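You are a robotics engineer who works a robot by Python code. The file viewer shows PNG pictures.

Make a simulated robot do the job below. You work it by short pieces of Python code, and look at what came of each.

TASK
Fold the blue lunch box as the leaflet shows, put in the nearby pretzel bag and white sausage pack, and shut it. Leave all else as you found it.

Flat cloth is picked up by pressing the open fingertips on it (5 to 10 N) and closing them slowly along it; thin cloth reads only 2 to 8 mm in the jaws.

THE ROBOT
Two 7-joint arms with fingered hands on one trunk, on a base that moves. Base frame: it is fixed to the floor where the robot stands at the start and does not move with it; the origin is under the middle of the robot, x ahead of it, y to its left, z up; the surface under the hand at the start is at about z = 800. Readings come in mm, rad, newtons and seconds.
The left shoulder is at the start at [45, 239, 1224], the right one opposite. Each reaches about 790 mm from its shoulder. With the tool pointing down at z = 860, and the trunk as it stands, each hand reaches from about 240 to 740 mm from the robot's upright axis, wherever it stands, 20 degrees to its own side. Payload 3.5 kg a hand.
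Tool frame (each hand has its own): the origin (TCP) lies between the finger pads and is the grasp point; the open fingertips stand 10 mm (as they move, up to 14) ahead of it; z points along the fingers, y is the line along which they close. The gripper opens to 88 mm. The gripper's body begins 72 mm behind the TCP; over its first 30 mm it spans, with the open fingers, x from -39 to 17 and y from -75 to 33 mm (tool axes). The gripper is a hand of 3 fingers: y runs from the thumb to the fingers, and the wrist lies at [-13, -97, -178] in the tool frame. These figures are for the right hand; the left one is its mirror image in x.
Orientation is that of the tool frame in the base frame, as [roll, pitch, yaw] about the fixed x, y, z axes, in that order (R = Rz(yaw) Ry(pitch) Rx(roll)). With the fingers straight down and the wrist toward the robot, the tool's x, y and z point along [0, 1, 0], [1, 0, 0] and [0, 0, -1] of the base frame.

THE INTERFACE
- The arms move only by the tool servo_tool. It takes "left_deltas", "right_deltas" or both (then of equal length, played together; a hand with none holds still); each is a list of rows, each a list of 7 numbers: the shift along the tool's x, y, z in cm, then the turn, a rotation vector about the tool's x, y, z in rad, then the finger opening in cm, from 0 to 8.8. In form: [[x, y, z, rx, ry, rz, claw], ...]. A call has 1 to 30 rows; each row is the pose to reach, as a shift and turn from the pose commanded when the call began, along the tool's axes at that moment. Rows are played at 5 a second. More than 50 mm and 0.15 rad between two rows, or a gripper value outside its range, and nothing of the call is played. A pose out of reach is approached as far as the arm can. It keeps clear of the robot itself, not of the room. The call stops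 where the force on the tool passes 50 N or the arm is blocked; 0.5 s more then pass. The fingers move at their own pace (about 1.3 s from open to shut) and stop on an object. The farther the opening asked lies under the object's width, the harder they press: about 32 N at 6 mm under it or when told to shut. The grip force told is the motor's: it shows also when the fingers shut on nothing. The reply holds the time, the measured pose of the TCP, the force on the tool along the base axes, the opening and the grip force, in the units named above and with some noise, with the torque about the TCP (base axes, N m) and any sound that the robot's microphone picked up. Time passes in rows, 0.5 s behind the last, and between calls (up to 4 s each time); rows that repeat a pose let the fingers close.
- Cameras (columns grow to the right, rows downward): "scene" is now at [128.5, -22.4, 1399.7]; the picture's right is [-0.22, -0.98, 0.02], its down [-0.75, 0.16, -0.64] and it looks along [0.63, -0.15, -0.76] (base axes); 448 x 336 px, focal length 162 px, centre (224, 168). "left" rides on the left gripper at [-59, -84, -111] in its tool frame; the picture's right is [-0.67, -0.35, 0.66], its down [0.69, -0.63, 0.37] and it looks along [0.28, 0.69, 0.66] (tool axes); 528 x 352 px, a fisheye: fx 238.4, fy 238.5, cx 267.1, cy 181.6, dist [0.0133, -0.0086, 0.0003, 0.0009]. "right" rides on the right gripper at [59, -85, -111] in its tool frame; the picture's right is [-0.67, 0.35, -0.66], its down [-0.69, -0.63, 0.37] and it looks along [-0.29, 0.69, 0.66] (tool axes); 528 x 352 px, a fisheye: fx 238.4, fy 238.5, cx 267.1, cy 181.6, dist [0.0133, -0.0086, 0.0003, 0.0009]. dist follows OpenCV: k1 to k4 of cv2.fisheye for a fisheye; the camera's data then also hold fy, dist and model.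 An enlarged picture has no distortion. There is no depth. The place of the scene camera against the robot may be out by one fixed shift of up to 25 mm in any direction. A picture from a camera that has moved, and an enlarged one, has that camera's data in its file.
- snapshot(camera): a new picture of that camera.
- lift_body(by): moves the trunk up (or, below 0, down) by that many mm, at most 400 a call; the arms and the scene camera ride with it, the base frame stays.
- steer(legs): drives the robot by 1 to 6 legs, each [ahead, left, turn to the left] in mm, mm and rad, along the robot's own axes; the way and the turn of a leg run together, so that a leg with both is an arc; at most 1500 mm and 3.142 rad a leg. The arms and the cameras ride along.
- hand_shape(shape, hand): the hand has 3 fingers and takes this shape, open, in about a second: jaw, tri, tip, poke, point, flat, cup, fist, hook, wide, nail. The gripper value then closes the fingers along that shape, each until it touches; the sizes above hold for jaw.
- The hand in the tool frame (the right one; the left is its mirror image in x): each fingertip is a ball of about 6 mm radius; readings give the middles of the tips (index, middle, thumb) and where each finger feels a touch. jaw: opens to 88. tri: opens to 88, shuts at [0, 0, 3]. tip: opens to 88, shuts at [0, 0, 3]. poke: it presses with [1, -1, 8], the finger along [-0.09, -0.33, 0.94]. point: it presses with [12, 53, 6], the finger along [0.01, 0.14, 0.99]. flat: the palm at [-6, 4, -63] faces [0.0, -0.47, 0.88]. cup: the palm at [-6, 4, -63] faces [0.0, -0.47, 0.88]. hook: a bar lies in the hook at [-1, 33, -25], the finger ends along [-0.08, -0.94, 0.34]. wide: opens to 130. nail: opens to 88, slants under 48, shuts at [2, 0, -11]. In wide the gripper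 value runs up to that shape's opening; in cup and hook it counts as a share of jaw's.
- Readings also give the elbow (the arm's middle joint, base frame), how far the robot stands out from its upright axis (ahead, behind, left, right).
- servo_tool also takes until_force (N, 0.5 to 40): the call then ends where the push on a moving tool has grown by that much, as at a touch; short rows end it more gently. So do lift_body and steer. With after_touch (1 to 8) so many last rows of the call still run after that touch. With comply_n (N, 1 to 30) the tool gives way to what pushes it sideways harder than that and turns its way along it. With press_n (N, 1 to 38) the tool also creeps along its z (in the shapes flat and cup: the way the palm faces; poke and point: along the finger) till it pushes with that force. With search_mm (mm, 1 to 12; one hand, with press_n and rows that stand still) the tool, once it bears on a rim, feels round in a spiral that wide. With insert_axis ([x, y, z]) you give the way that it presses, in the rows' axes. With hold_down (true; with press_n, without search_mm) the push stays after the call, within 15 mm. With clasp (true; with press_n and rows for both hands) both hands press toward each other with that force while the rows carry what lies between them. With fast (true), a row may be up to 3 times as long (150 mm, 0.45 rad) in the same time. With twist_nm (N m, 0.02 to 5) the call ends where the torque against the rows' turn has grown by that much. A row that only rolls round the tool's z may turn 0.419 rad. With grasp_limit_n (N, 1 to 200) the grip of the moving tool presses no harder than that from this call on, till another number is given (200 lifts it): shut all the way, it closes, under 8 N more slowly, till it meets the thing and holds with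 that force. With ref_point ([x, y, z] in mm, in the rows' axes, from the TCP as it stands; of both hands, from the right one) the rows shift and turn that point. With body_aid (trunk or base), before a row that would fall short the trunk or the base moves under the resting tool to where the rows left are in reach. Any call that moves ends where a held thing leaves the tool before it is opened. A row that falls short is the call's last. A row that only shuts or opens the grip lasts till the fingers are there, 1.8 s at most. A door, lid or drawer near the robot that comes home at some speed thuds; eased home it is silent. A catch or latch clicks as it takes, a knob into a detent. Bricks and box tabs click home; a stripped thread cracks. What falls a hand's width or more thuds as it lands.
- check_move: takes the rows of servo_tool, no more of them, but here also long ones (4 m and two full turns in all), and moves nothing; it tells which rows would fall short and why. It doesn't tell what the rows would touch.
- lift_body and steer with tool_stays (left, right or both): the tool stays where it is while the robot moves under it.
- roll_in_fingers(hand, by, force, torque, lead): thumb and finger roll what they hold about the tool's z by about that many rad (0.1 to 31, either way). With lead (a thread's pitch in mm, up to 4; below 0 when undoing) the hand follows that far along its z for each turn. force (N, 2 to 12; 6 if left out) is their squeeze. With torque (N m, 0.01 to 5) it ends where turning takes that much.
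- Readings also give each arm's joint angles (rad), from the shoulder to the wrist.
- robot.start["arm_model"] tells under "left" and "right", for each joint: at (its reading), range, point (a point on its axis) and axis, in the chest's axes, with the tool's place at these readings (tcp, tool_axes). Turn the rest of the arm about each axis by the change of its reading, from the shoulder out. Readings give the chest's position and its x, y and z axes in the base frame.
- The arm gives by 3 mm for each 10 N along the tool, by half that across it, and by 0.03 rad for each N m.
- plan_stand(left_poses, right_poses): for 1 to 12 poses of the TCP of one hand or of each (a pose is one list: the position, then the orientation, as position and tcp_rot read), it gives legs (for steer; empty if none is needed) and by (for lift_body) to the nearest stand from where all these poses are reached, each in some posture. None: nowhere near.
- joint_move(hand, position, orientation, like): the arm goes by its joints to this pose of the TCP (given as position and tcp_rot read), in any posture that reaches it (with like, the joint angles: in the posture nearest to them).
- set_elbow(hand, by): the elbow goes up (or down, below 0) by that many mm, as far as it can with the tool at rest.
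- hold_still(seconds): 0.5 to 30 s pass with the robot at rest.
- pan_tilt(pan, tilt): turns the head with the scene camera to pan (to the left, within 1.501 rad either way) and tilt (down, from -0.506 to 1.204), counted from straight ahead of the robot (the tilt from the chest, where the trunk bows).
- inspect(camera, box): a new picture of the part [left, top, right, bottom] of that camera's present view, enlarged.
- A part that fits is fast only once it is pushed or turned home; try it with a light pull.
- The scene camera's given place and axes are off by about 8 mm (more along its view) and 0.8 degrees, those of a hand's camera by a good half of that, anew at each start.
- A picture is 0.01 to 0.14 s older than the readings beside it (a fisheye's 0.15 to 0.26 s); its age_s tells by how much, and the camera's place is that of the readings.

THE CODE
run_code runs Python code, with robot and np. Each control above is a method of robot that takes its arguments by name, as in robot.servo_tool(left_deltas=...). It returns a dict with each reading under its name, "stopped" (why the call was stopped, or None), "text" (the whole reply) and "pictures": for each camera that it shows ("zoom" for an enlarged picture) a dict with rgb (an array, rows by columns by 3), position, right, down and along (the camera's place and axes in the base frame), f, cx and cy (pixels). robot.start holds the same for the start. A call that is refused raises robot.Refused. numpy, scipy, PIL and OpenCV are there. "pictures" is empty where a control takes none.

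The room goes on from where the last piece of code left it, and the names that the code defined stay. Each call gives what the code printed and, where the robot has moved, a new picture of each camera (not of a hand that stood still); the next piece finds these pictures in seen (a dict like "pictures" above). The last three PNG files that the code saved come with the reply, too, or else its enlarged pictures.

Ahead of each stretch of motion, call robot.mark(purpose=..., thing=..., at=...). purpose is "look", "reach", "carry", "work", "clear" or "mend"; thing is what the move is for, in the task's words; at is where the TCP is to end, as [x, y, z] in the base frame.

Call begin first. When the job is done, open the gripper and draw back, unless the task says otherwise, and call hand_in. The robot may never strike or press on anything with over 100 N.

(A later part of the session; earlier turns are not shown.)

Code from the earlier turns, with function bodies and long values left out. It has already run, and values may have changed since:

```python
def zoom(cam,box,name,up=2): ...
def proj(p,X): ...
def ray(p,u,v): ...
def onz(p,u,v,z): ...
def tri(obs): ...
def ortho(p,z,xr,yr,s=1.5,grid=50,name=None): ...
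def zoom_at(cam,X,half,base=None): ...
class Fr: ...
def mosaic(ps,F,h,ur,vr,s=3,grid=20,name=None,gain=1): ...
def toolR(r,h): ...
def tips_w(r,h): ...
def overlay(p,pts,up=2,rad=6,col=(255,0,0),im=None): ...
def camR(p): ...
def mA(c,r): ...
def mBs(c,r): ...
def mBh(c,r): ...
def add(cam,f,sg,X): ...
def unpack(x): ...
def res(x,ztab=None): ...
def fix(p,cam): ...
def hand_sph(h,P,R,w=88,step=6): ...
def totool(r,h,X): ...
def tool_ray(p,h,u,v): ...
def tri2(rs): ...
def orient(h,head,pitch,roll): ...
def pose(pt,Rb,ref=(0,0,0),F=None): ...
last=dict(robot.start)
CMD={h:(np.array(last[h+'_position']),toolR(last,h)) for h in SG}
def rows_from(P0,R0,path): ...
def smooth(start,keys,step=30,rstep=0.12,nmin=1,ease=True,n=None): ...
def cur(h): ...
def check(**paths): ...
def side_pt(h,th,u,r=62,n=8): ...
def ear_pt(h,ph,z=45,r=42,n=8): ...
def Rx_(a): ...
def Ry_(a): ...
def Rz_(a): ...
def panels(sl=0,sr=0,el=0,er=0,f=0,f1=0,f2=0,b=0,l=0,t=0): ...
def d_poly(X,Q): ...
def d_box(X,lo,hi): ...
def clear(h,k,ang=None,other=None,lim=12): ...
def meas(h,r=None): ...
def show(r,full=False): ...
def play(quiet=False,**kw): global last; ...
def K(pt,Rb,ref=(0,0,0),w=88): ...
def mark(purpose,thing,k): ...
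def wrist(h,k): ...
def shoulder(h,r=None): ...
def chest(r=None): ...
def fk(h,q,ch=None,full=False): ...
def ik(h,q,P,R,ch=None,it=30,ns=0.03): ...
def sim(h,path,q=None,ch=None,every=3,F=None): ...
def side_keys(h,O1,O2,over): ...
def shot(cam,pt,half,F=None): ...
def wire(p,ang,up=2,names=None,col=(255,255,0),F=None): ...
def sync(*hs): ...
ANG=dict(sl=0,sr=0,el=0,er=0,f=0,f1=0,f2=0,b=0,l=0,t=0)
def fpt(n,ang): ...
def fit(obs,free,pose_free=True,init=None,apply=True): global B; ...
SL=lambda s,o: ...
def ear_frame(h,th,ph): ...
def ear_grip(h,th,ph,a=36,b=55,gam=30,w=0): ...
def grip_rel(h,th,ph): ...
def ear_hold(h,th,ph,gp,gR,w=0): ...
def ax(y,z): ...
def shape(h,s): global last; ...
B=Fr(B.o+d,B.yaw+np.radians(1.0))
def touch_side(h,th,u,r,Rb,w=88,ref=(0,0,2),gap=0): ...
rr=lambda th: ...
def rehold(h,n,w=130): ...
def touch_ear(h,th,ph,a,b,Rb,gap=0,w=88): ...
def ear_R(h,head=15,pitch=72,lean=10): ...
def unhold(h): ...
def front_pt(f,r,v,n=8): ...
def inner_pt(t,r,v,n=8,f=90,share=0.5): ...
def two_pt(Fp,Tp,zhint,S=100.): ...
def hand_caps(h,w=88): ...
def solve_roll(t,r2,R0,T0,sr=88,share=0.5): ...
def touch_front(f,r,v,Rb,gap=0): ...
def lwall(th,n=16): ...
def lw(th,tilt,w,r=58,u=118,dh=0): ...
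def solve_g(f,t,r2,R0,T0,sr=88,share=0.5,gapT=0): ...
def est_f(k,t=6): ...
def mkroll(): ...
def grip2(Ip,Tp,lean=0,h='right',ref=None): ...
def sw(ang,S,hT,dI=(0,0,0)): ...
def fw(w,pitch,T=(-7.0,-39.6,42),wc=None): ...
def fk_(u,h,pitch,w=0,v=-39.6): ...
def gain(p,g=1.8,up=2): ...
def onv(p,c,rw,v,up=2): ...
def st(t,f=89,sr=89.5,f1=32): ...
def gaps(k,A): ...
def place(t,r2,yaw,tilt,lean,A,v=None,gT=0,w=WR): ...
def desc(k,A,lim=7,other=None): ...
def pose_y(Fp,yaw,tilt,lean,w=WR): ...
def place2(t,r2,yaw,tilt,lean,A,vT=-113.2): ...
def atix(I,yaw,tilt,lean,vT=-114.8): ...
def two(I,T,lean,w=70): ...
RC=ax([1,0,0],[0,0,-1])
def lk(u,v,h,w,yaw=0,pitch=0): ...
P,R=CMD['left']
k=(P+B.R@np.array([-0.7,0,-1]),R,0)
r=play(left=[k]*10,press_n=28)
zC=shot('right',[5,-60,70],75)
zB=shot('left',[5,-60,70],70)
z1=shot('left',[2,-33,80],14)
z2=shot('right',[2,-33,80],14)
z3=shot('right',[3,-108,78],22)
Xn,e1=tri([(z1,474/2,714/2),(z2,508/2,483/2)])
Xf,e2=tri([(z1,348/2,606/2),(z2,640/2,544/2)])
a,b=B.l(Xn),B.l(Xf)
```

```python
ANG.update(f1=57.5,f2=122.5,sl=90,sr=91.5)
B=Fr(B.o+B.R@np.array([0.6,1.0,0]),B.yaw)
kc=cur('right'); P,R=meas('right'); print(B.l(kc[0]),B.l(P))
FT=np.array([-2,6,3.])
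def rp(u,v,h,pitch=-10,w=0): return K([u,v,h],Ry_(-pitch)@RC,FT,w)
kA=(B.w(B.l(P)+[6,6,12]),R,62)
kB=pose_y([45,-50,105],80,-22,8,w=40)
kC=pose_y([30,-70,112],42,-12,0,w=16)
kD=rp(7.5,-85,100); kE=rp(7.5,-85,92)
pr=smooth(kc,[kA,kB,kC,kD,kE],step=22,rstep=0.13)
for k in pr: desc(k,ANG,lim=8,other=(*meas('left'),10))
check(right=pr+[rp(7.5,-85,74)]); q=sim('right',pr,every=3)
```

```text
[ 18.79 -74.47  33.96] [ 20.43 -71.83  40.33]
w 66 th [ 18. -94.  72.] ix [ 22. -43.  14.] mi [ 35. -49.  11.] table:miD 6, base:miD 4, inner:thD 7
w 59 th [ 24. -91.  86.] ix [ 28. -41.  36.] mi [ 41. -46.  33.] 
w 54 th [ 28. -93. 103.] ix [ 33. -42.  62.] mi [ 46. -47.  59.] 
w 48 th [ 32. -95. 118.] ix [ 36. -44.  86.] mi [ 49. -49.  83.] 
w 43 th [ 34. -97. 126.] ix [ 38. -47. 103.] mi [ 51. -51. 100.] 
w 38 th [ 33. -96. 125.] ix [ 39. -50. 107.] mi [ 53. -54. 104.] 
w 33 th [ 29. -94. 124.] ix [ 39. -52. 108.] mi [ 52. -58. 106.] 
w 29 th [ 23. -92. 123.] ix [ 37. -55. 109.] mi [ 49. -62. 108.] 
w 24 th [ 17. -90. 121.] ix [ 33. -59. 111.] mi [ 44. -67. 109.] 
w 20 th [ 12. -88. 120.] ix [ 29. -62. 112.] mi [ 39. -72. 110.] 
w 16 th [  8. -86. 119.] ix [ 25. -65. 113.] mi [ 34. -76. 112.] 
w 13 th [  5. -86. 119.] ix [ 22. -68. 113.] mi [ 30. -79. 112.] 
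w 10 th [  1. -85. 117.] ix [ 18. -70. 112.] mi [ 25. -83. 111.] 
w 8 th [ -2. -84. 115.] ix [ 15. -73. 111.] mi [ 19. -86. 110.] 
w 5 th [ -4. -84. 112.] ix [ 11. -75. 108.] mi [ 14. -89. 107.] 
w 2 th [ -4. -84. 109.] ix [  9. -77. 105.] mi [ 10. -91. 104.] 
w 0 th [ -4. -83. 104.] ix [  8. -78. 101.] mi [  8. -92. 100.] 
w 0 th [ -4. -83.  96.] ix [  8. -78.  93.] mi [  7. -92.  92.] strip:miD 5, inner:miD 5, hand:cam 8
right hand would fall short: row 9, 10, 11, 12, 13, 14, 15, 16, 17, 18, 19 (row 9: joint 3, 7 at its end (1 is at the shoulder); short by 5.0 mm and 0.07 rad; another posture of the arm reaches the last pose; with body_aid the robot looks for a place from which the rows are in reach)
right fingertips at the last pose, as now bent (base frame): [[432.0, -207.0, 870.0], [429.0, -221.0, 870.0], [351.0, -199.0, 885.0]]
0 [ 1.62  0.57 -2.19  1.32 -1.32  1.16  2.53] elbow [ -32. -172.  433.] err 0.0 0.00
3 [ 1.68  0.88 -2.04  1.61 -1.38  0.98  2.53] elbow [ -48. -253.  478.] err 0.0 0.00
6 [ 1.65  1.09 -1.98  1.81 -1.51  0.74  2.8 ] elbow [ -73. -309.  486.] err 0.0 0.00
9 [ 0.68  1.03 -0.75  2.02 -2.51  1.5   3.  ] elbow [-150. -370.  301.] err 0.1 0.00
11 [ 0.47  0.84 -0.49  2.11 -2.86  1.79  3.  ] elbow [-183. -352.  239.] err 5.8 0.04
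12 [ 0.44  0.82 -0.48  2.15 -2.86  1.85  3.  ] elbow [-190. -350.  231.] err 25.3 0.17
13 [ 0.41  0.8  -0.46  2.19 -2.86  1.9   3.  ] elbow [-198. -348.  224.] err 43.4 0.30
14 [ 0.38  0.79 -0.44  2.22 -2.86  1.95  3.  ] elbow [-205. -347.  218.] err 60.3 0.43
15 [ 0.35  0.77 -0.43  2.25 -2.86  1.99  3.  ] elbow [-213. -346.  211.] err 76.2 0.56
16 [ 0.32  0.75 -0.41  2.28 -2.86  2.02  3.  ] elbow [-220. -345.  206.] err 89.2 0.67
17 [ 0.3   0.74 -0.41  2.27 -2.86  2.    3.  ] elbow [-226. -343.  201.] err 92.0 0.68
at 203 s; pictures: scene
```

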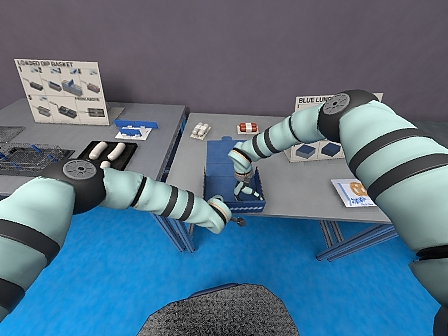

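```python
unhold('left'); P,R=meas('left')
k0=(P+[0,0,1],R,22); k1=lk(5.5,54,29,24,0,13); k2=lk(5.5,54,10,24,0,13)
print((B.R.T@k1[1]).round(2), clear('left',k1,ANG,other=(*meas('right'),70),lim=8),'|',clear('left',k2,ANG,other=(*meas('right'),70),lim=8))
pl=[k0]+smooth(k0,[k1],n=3,ease=False)
mark('work','blue lunch box: press the top of the inner wall down with the palm',lk(3,54,16,0))
r=play(left=pl)
r=play(left=smooth(k1,[k2],n=6,ease=False),until_force=3); print(r['left_fingertips'],r['left_wrist_torque'])
zC=shot('right',[10,30,60],100); gain(zC,1.6).save('c.png'); zB=shot('left',[5,50,80],40); gain(zB,1.6).save('b.png')
```

```text
[[-0.    0.97  0.22]
 [ 1.   -0.    0.  ]
 [ 0.    0.22 -0.97]] earL:thD 7, front:thD 4, strip:palm 3, inner:palm 3 | table:miD 6, base:miD 4, earL:palm -5, front:palm -10, strip:palm -15, inner:palm -15
t 205.3 stopped: None
  | right_touch: [[8.7, 41.1, 5.4], [-11.2, 46.1, 5.7], -]
  | left joints allow a turn about the tool's z of: [2.793, -1.047]
  left tcp [ 6.79 54.59 28.83] F [0.08 0.11 0.2 ] w 26.5 g 0.1 tips [[24.9, 50.0, 30.2], [25.2, 64.2, 30.6], [-11.4, 54.7, 22.6]]
  right tcp [ 21.39 -70.87  40.43] F [-0.   -3.85 25.  ] w 67.9 g 0.1 tips [[20.9, -44.5, 8.5], [33.0, -50.0, 7.0], [15.3, -99.3, 70.3]]
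t 206.8 stopped: stopped in row 5 (left hand): the force on the tool changed by as much as was asked; the commanded pose now lies on the row's line, as far along as the tool got
  | right_touch: [[8.6, 41.5, 5.5], [-12.7, 48.6, 7.8], -]
  | left joints allow a turn about the tool's z of: [2.793, -1.047]
  | stopped in row 5 (left hand): the force on the tool changed by as much as was asked; the commanded pose now lies on the row's line, as far along as the tool got
  left tcp [ 6.84 55.51 18.63] F [0.16 0.94 0.5 ] w 26.5 g 0.0 tips [[24.9, 51.0, 20.0], [25.3, 65.2, 20.4], [-11.4, 55.7, 12.4]]
  right tcp [ 21.63 -71.74  43.93] F [-1.83 -3.83 15.6 ] w 72.6 g 0.0 tips [[21.2, -45.1, 11.0], [33.4, -49.3, 7.0], [15.4, -100.2, 73.7]]
[[-4.5, 17.9, 3.0], [9.7, 18.3, 2.7], [0.1, -19.2, 1.7]] [-0.04, -0.02, -0.02]
at 207 s; pictures: scene, right, left, c.png, b.png
```

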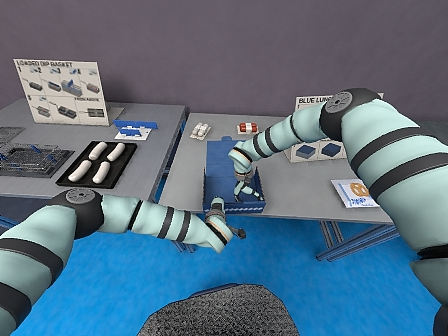

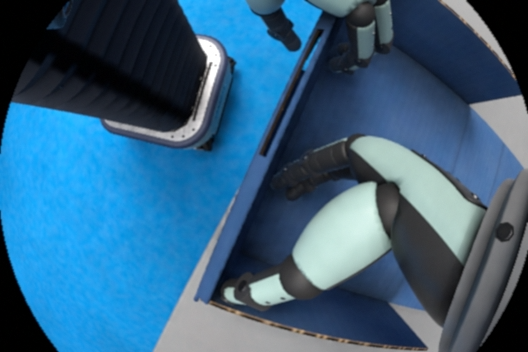

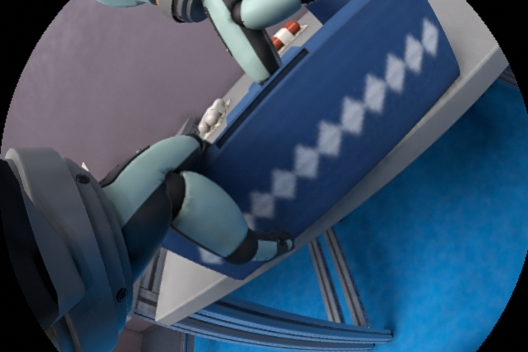

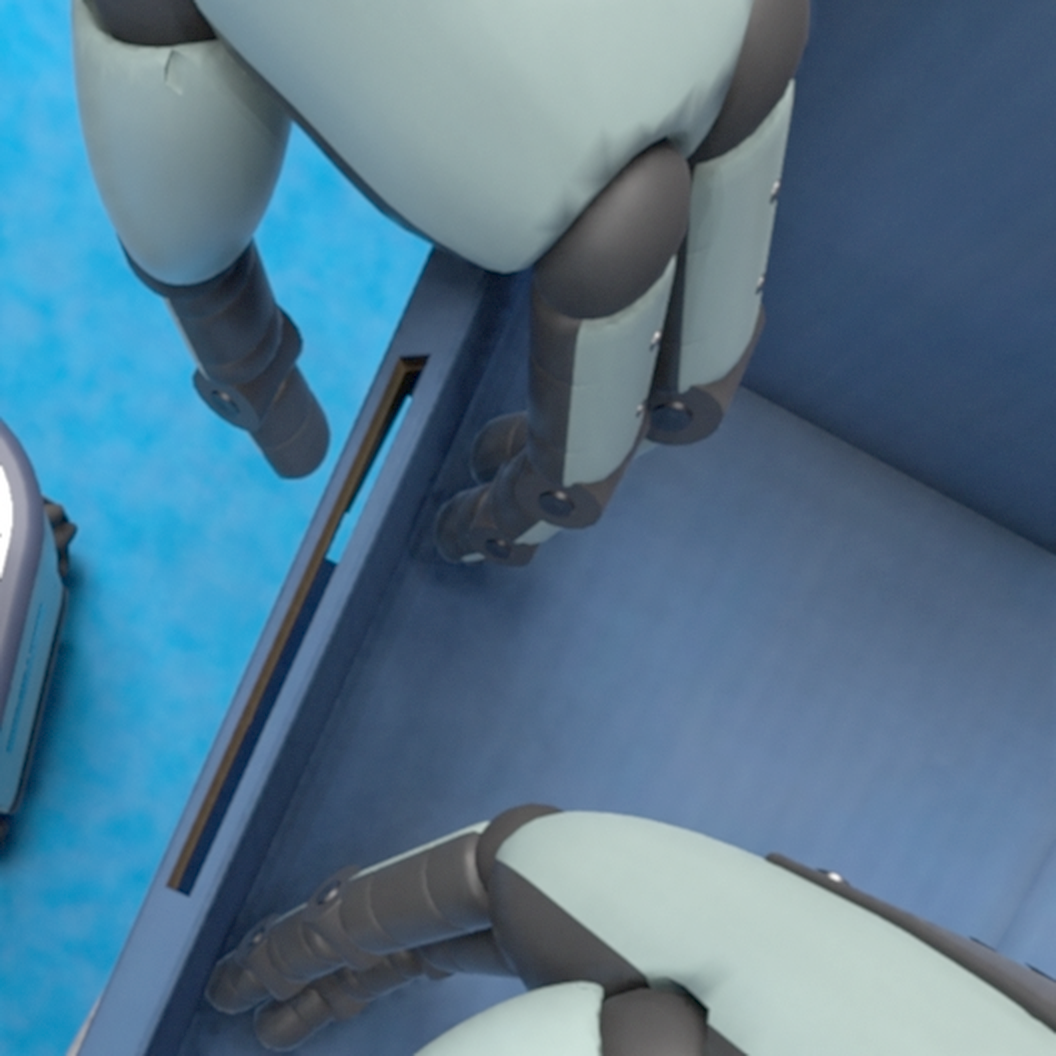

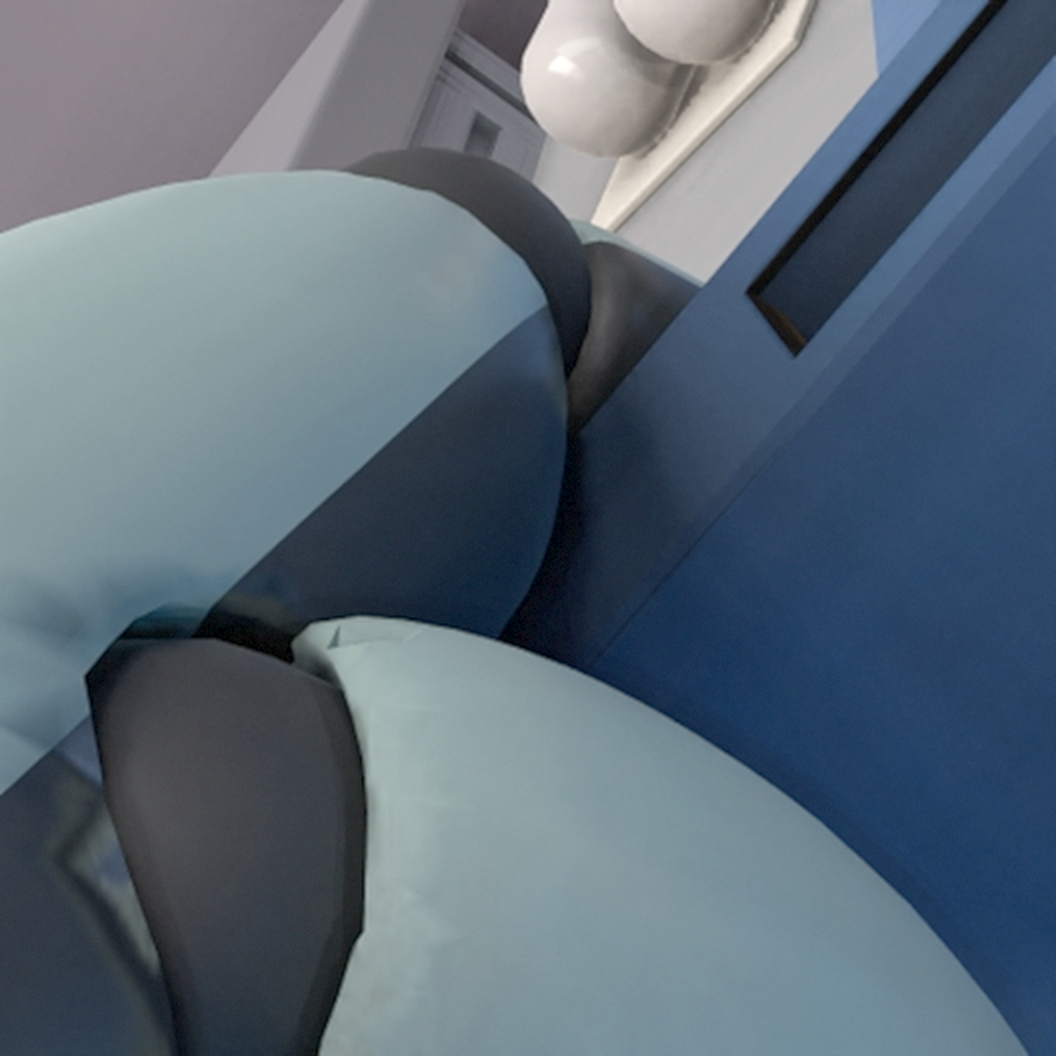

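```python
P,R=meas('left'); dv=B.R@np.array([-1.8,0,0.3]); k=(CMD['left'][0]+dv,CMD['left'][1],0)
print(B.l(CMD['left'][0]))
r=play(left=[k]*8,grasp_limit_n=12); print(r['left_fingertips'],r['left_wrist_torque'])
if r['left_grasp_force']>8 and r['left_width']<13.5:
    P,R=CMD['left']; k2=(P+B.R@np.array([0.8,0,-16]),R,0)
    r=play(left=smooth((P,R,0),[k2],n=10,ease=False),until_force=34); print(r['left_fingertips'],r['left_wrist_torque'])
z1=shot('left',[2,-33,80],14); z2=shot('right',[2,-33,80],14); zC=shot('right',[10,0,60],100)
gain(z1,1.6).save('a.png'); gain(z2,1.6).save('b.png'); gain(zC,1.6).save('c.png')
```

```text
[ 6.84 55.51 18.63]
t 208.9 stopped: None
  | left_touch: [[-4.5, 4.2, 2.3], [9.1, 3.8, 1.0], [0.2, -6.9, 3.3]]
  | right_touch: [-, [-13.0, 49.0, 5.0], -]
  | left joints allow a turn about the tool's z of: [2.967, -1.047]
  left tcp [ 5.97 55.88 16.93] F [-2.63  0.6  -0.4 ] w 10.5 g 12.3 tips [[14.7, 51.9, 17.1], [15.2, 65.6, 17.1], [-3.9, 55.7, 12.6]]
  right tcp [ 23.47 -71.25  41.73] F [ 0.11 -0.69 10.3 ] w 70.7 g 0.0 tips [[22.7, -45.5, 9.5], [37.5, -49.1, 5.7], [17.2, -99.8, 71.4]]
[[-4.0, 8.5, 1.9], [9.7, 9.0, 2.0], [-0.2, -10.6, 1.9]] [0.02, 0.16, -0.02]
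t 211.4 stopped: None
  | left_touch: [[-4.1, 2.4, 1.8], [9.7, 3.9, 1.7], [0.2, -7.3, 2.1]]
  | right_touch: [-, [-12.2, 48.1, 4.4], -]
  | left joints allow a turn about the tool's z of: [2.967, -1.047]
  left tcp [ 5.68 56.44 14.93] F [-5.3   3.42 33.8 ] w 10.5 g 11.9 tips [[13.3, 52.2, 14.7], [14.3, 65.7, 14.7], [-3.3, 57.7, 10.2]]
  right tcp [ 19.98 -70.28  40.73] F [2.27 0.36 4.7 ] w 69.5 g 0.0 tips [[19.2, -44.6, 8.4], [32.4, -48.2, 5.8], [13.8, -98.7, 70.5]]
[[-4.2, 7.3, 2.1], [9.3, 8.3, 2.3], [1.3, -9.9, 2.4]] [-0.08, 0.28, 0.06]
at 211 s; pictures: scene, left, a.png, b.png, c.png
```

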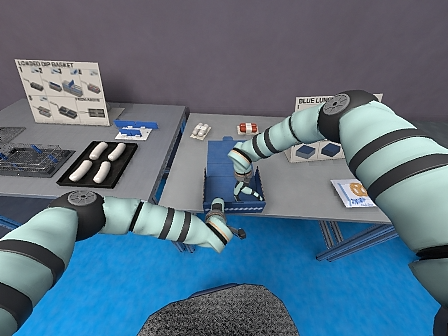

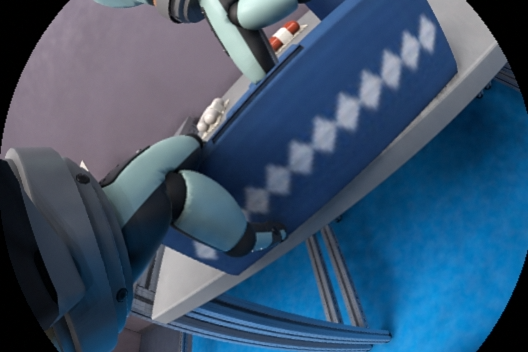

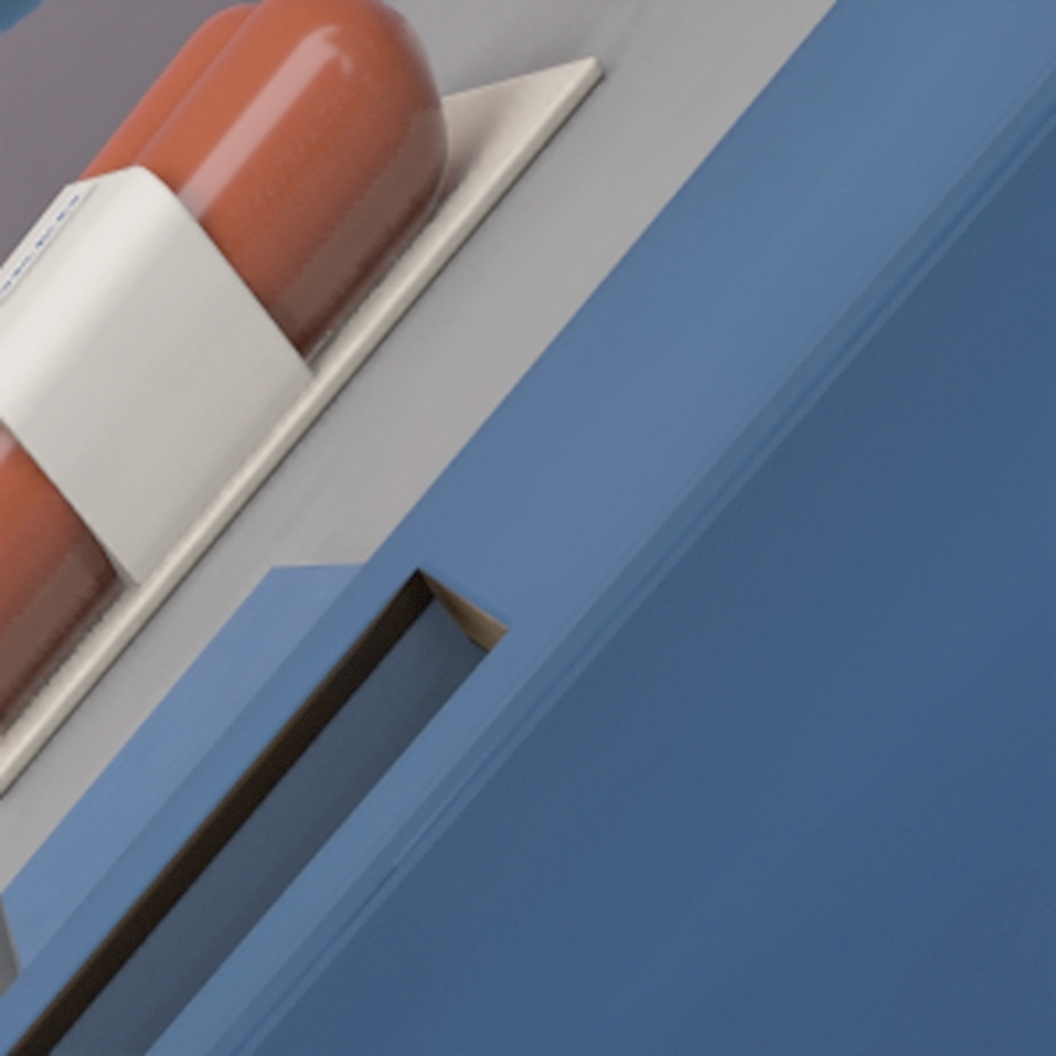

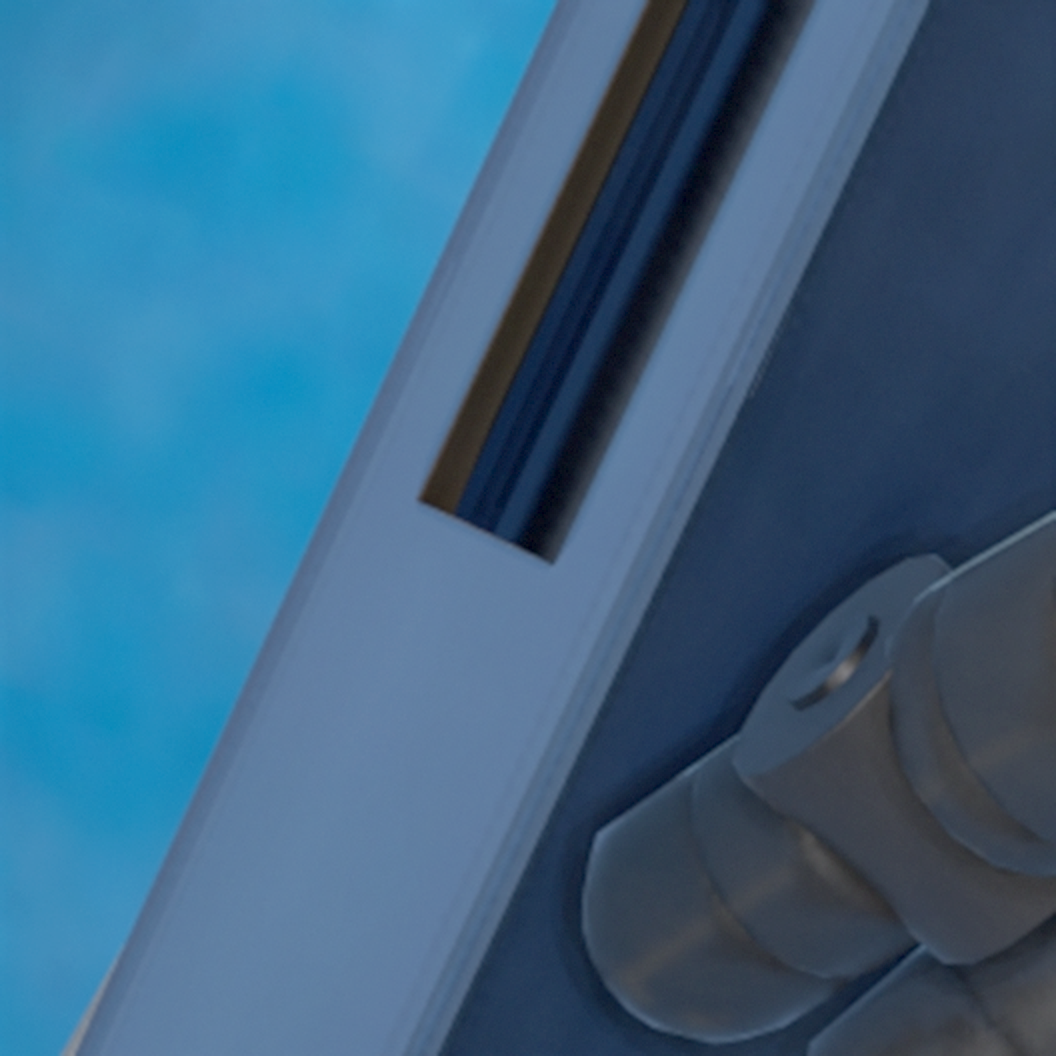

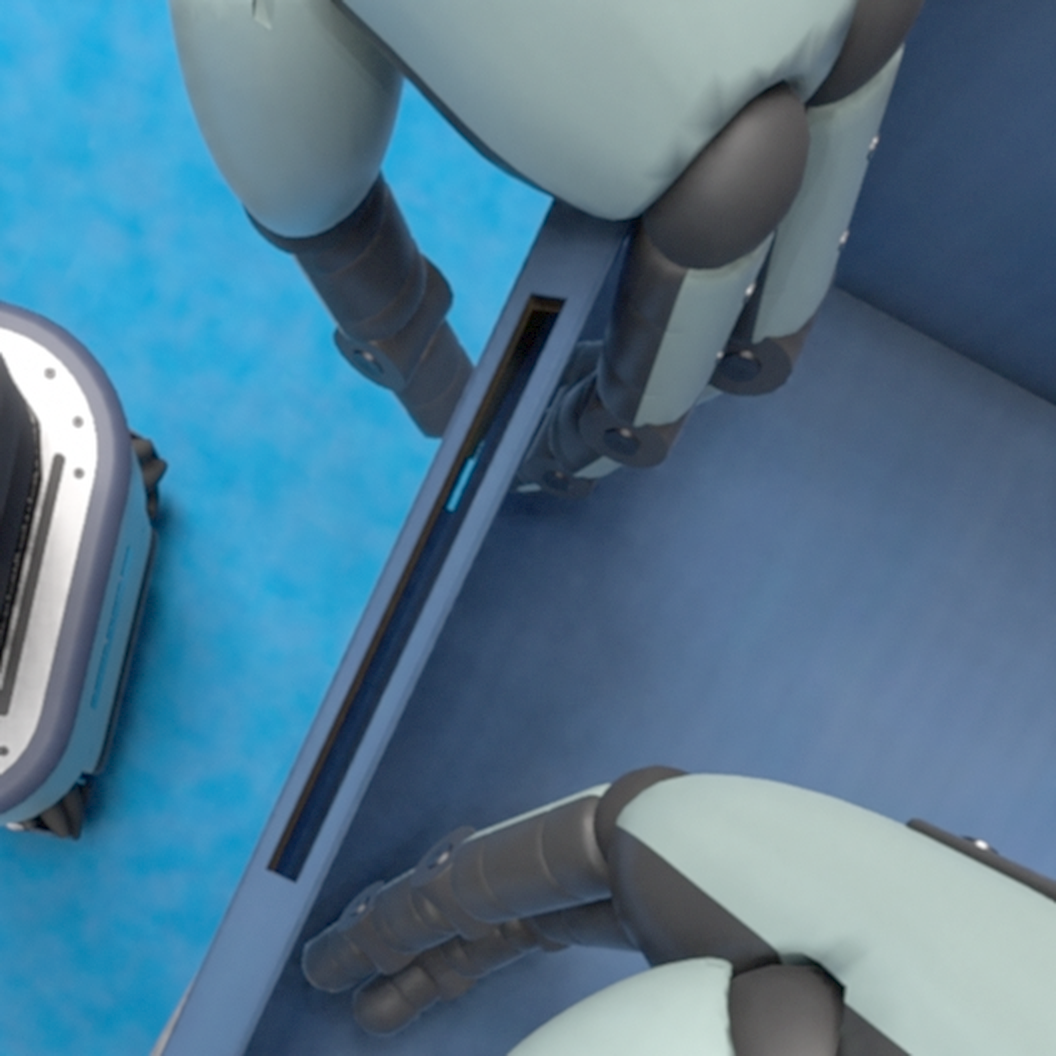

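```python
Xn,e1=tri([(z1,508/2,630/2),(z2,419/2,499/2)]); Xf,e2=tri([(z1,420/2,568/2),(z2,553/2,564/2)])
a,b=B.l(Xn),B.l(Xf); print(a,b,e1,e2,'slope',np.degrees(np.arctan2(b[2]-a[2],b[0]-a[0])),'len',np.linalg.norm(b-a))
print(B.l(z1['position']),B.l(z2['position']))
z3=shot('right',[3,-108,78],22); z4=shot('right',[3,108,78],30); z5=shot('right',[5,50,0],22)
gain(z3,1.6).save('a.png'); gain(z4,1.6).save('b.png'); gain(z5,2).save('c.png')
print([l for l in last['text'].split('\n') if not l.startswith(('left_','right_'))])
```

```text
[ -0.55 -32.36  79.17] [  3.01 -32.47  81.03] [1.0987221194175862, 1.0987221194176653] [1.0939259145089868, 1.0939259145089077] slope 27.60251555582731 len 4.0174358932669625
[-112.41   -4.28  106.19] [ -2.58 -32.02 176.64]
['time_s: 211.4', "left joints allow a turn about the tool's z of: [2.967, -1.047]", 'trunk travel left (down, up): [-299.0, 156.0]', 'robot x, y, heading: [-0.8, 4.5, 0.003]', 'stands out: [541.0, 230.0, 303.0, 365.0]', 'chest position: [-11.8, 2.8, 1223.3]', 'chest axes: [[0.9979, 0.0, -0.0644], [0.0, 1.0, -0.0011], [0.0644, 0.0011, 0.9979]]', 'head pan, tilt: [-0.218, 0.801]']
at 211 s; pictures: a.png, b.png, c.png
```

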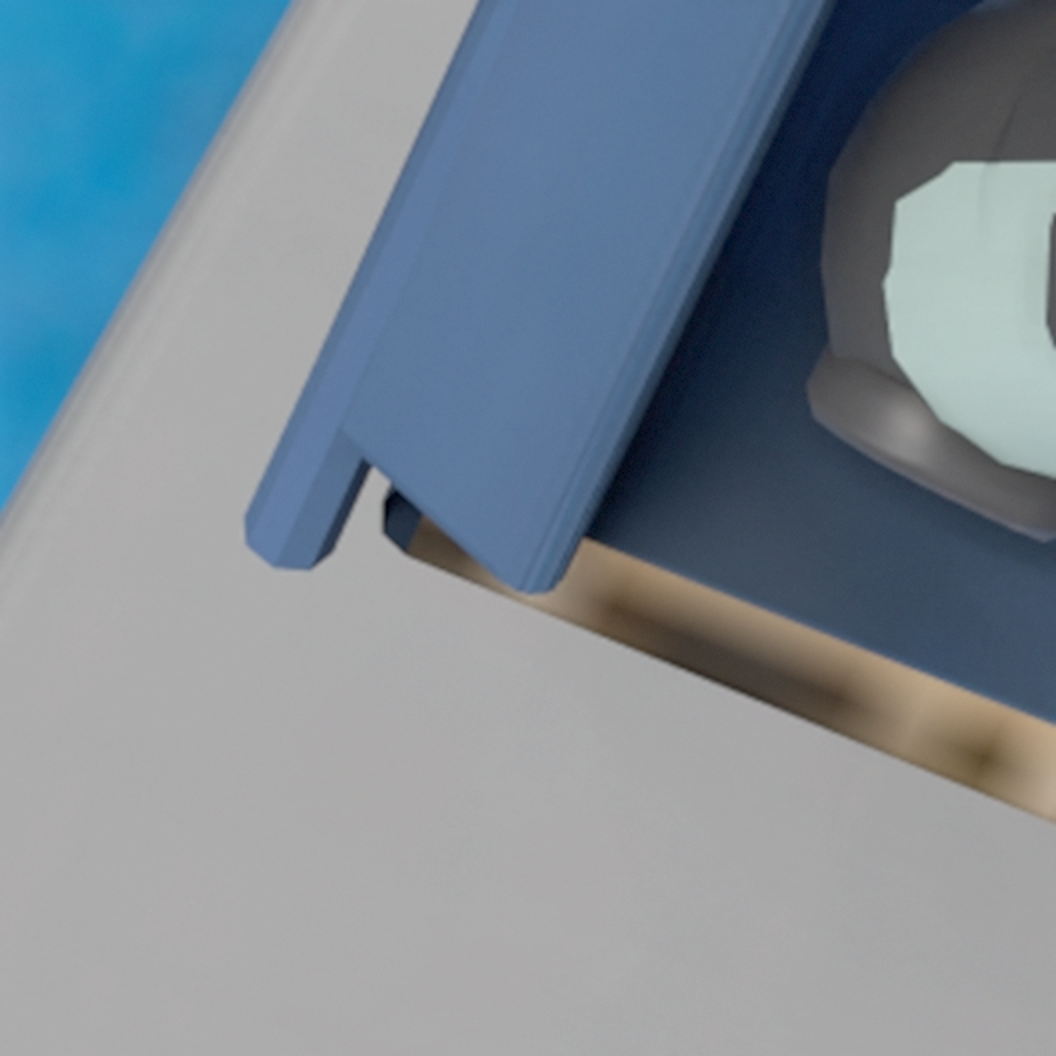

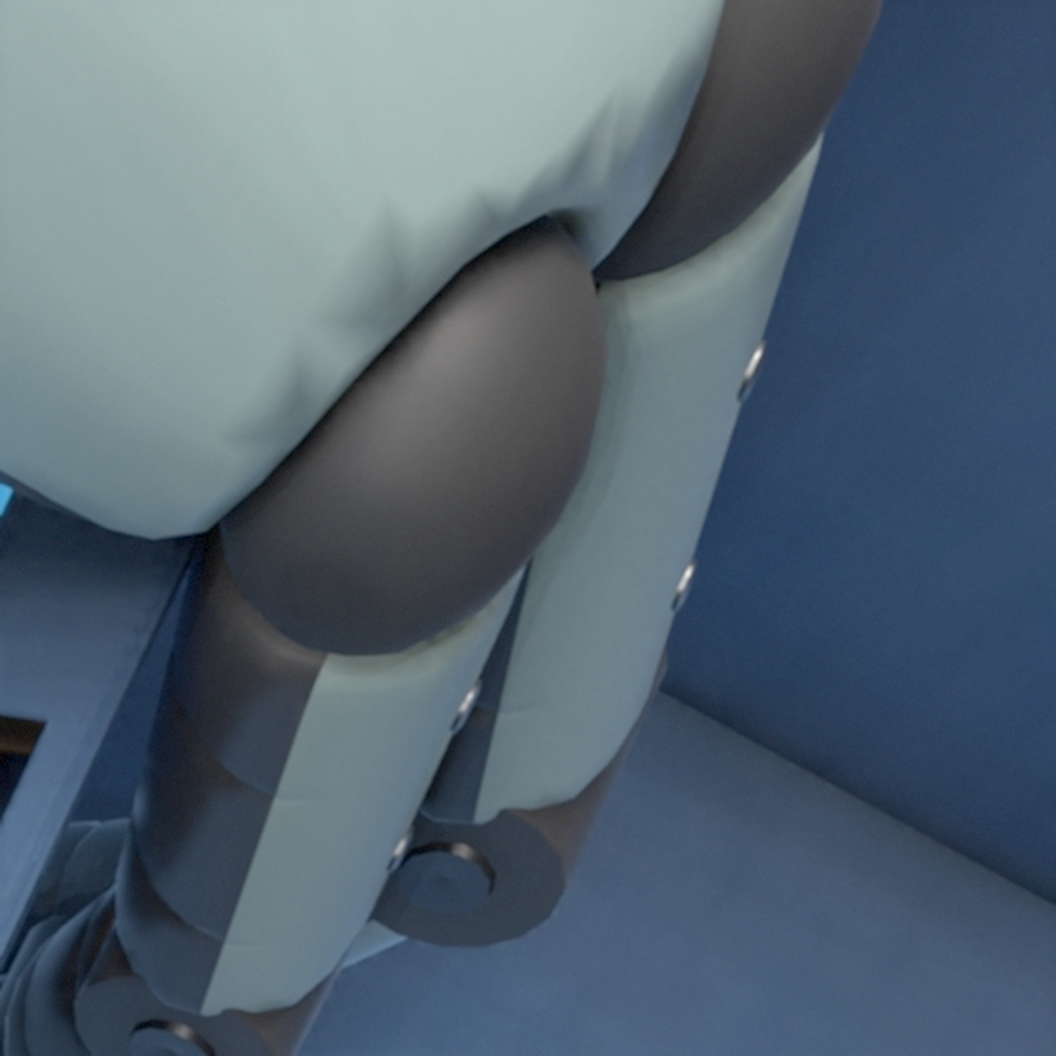

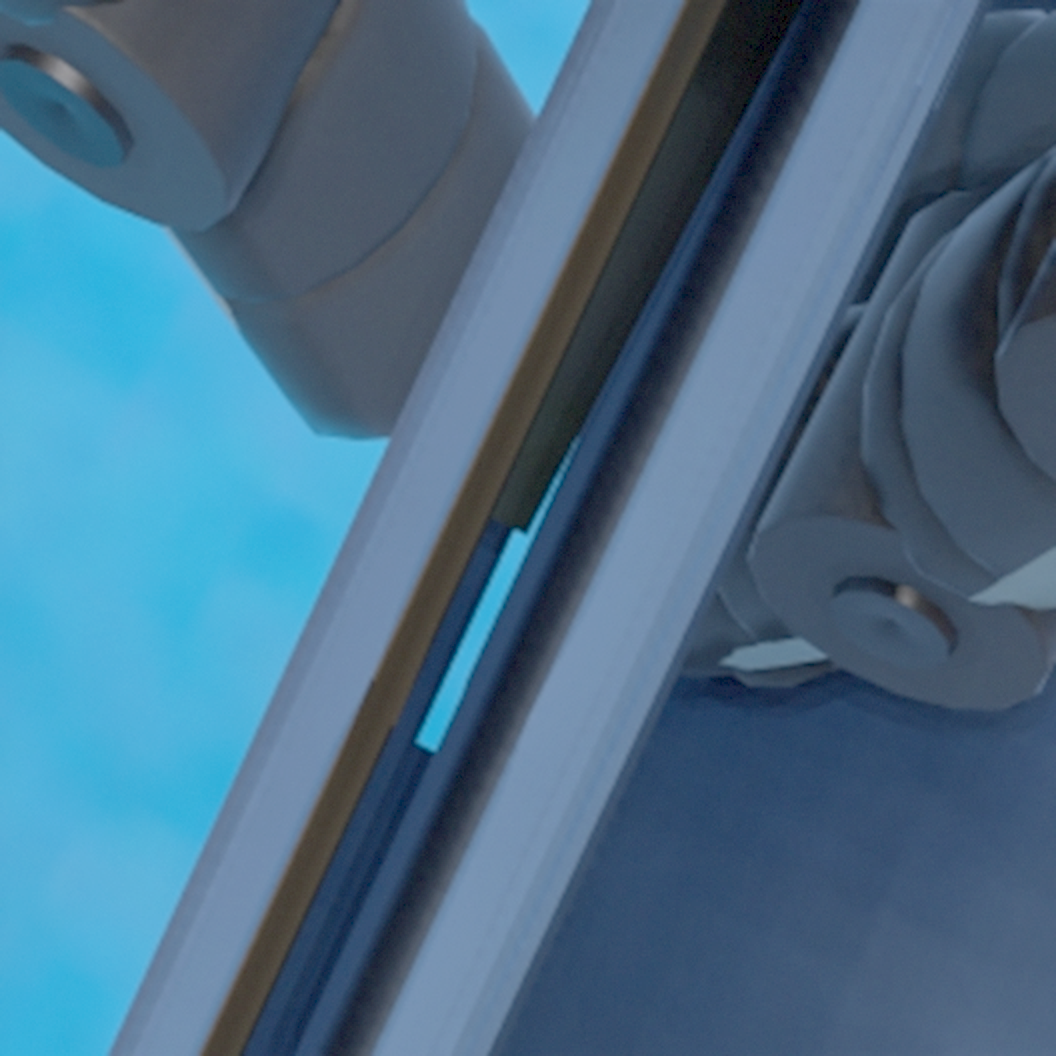

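```python
zA=shot('scene',[100,0,40],75); z4=shot('right',[120,110,50],90); z5=shot('left',[5,108,60],45)
A=dict(ANG,sl=90,sr=90)
wire(zA,A,2,names=['base','sideR','sideL','front']).save('a.png'); wire(z4,A,2,names=['base','sideL']).save('b.png'); gain(z5,1.6).save('c.png')
```

```text
at 211 s; pictures: a.png, b.png, c.png
```

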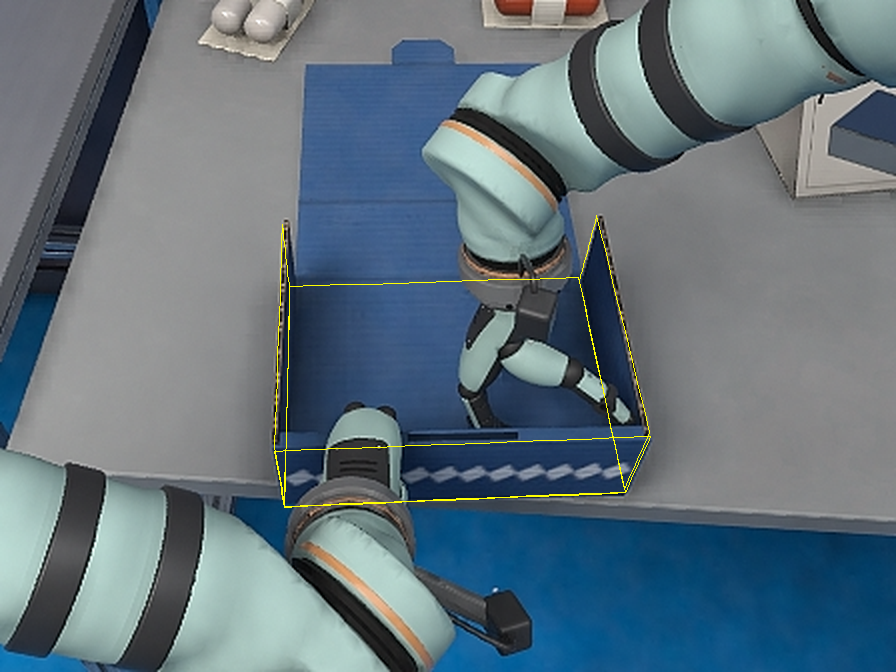

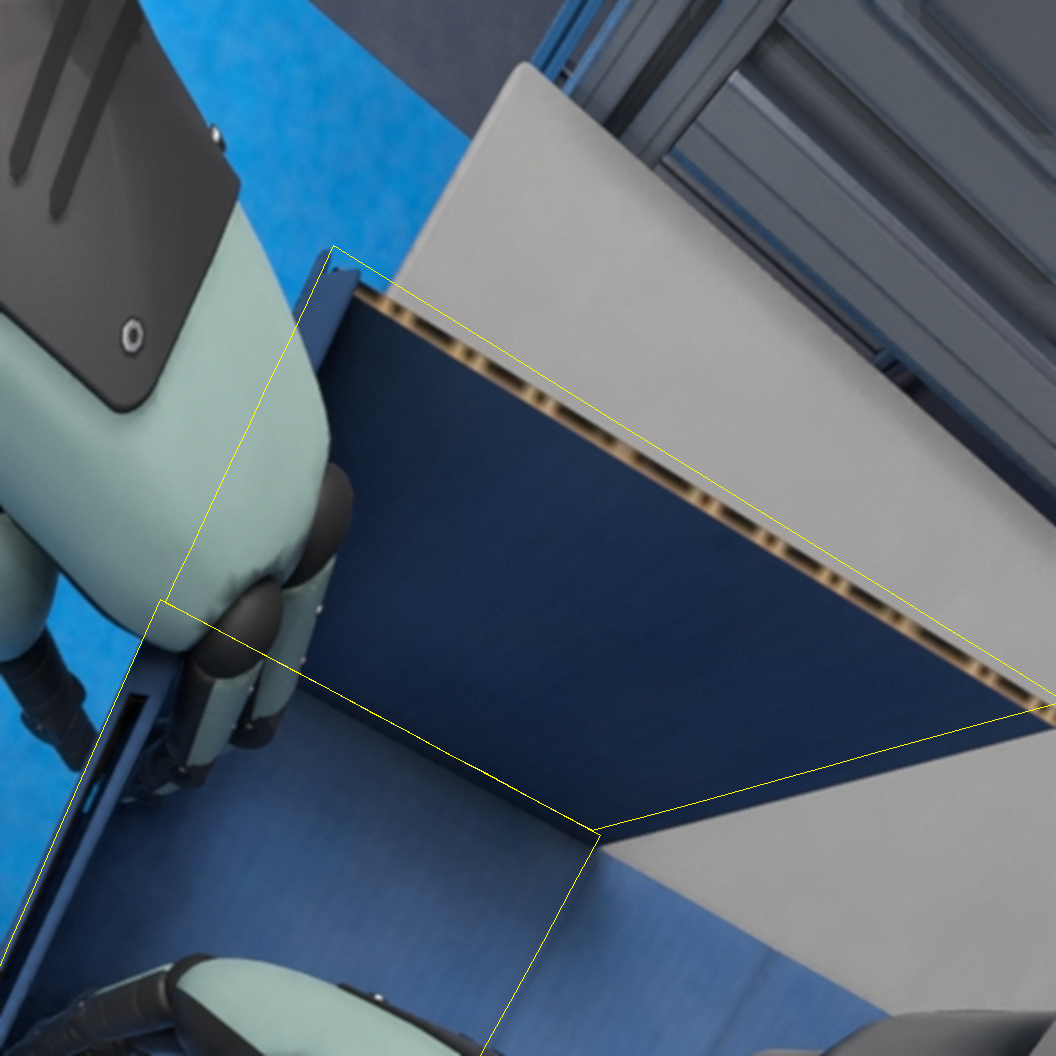

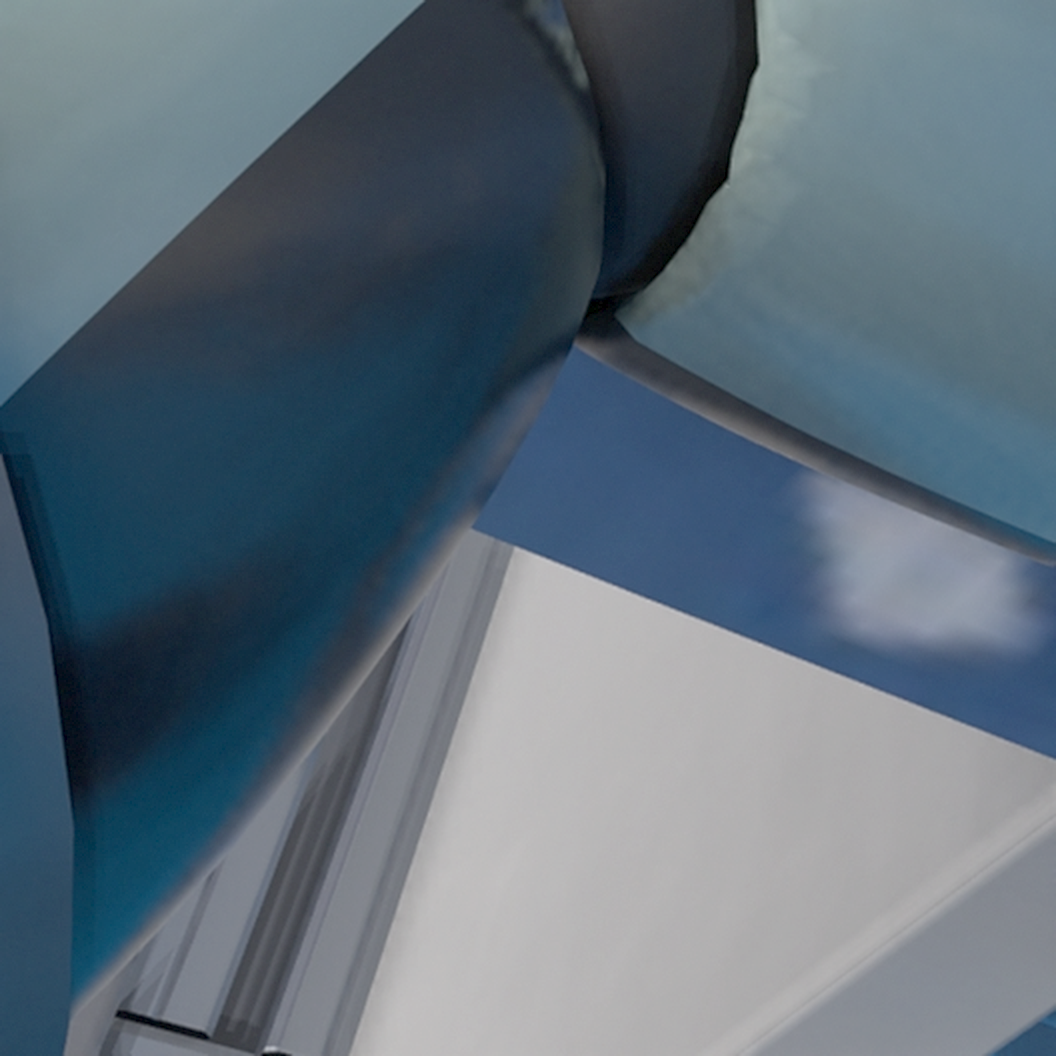

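```python
P,R=CMD['left']; print(B.l(P),B.l(meas('left')[0]))
if abs(P[2]-meas('left')[0][2])<3:
    F=np.array(last['left_ft_force']); z=R[:,2]; d=z*(F@z)*0.3+(F-z*(F@z))*0.15; P=meas('left')[0]-d; CMD['left']=(P,R); print('cmd',B.l(P))
k=(P+B.R@np.array([-0.8,0,-3.8]),B.R@Ry_(3.5)@B.R.T@R,0); print((B.R.T@k[1]).round(2))
r=play(left=smooth((P,R,0),[k],n=6,ease=False)+[k]*3); print(r['left_fingertips'],r['left_wrist_torque'])
z1=shot('left',[2,-33,80],14); z2=shot('right',[2,-33,80],14); z3=shot('right',[3,-108,78],22)
gain(z1,1.6).save('a.png'); gain(z2,1.6).save('b.png'); gain(z3,1.6).save('c.png')
```

```text
[ 5.68 56.44 14.93] [ 5.68 56.44 14.93]
cmd [ 7.71 55.9   4.9 ]
[[ 0.    0.98  0.18]
 [ 1.   -0.   -0.01]
 [-0.01  0.18 -0.98]]
t 213.4 stopped: None
  | left_touch: [[-3.7, 4.0, 2.0], [8.7, 5.0, 1.1], [0.4, -4.7, 2.4]]
  | right_touch: [-, [-13.2, 46.7, 4.8], -]
  | left joints allow a turn about the tool's z of: [2.967, -1.047]
  left tcp [ 6.14 54.19 13.93] F [-5.2   4.75 34.9 ] w 11.2 g 11.9 tips [[14.2, 50.0, 13.8], [15.4, 62.8, 13.0], [-2.6, 55.3, 11.7]]
  right tcp [ 21.14 -71.21  41.73] F [1.32 0.61 2.6 ] w 69.2 g 0.1 tips [[20.1, -45.6, 9.4], [33.1, -50.3, 7.1], [15.1, -99.6, 71.6]]
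[[-4.2, 7.9, 1.7], [8.6, 8.9, 2.7], [1.1, -9.0, 0.5]] [-0.15, 0.01, 0.03]
at 213 s; pictures: scene, a.png, b.png, c.png
```

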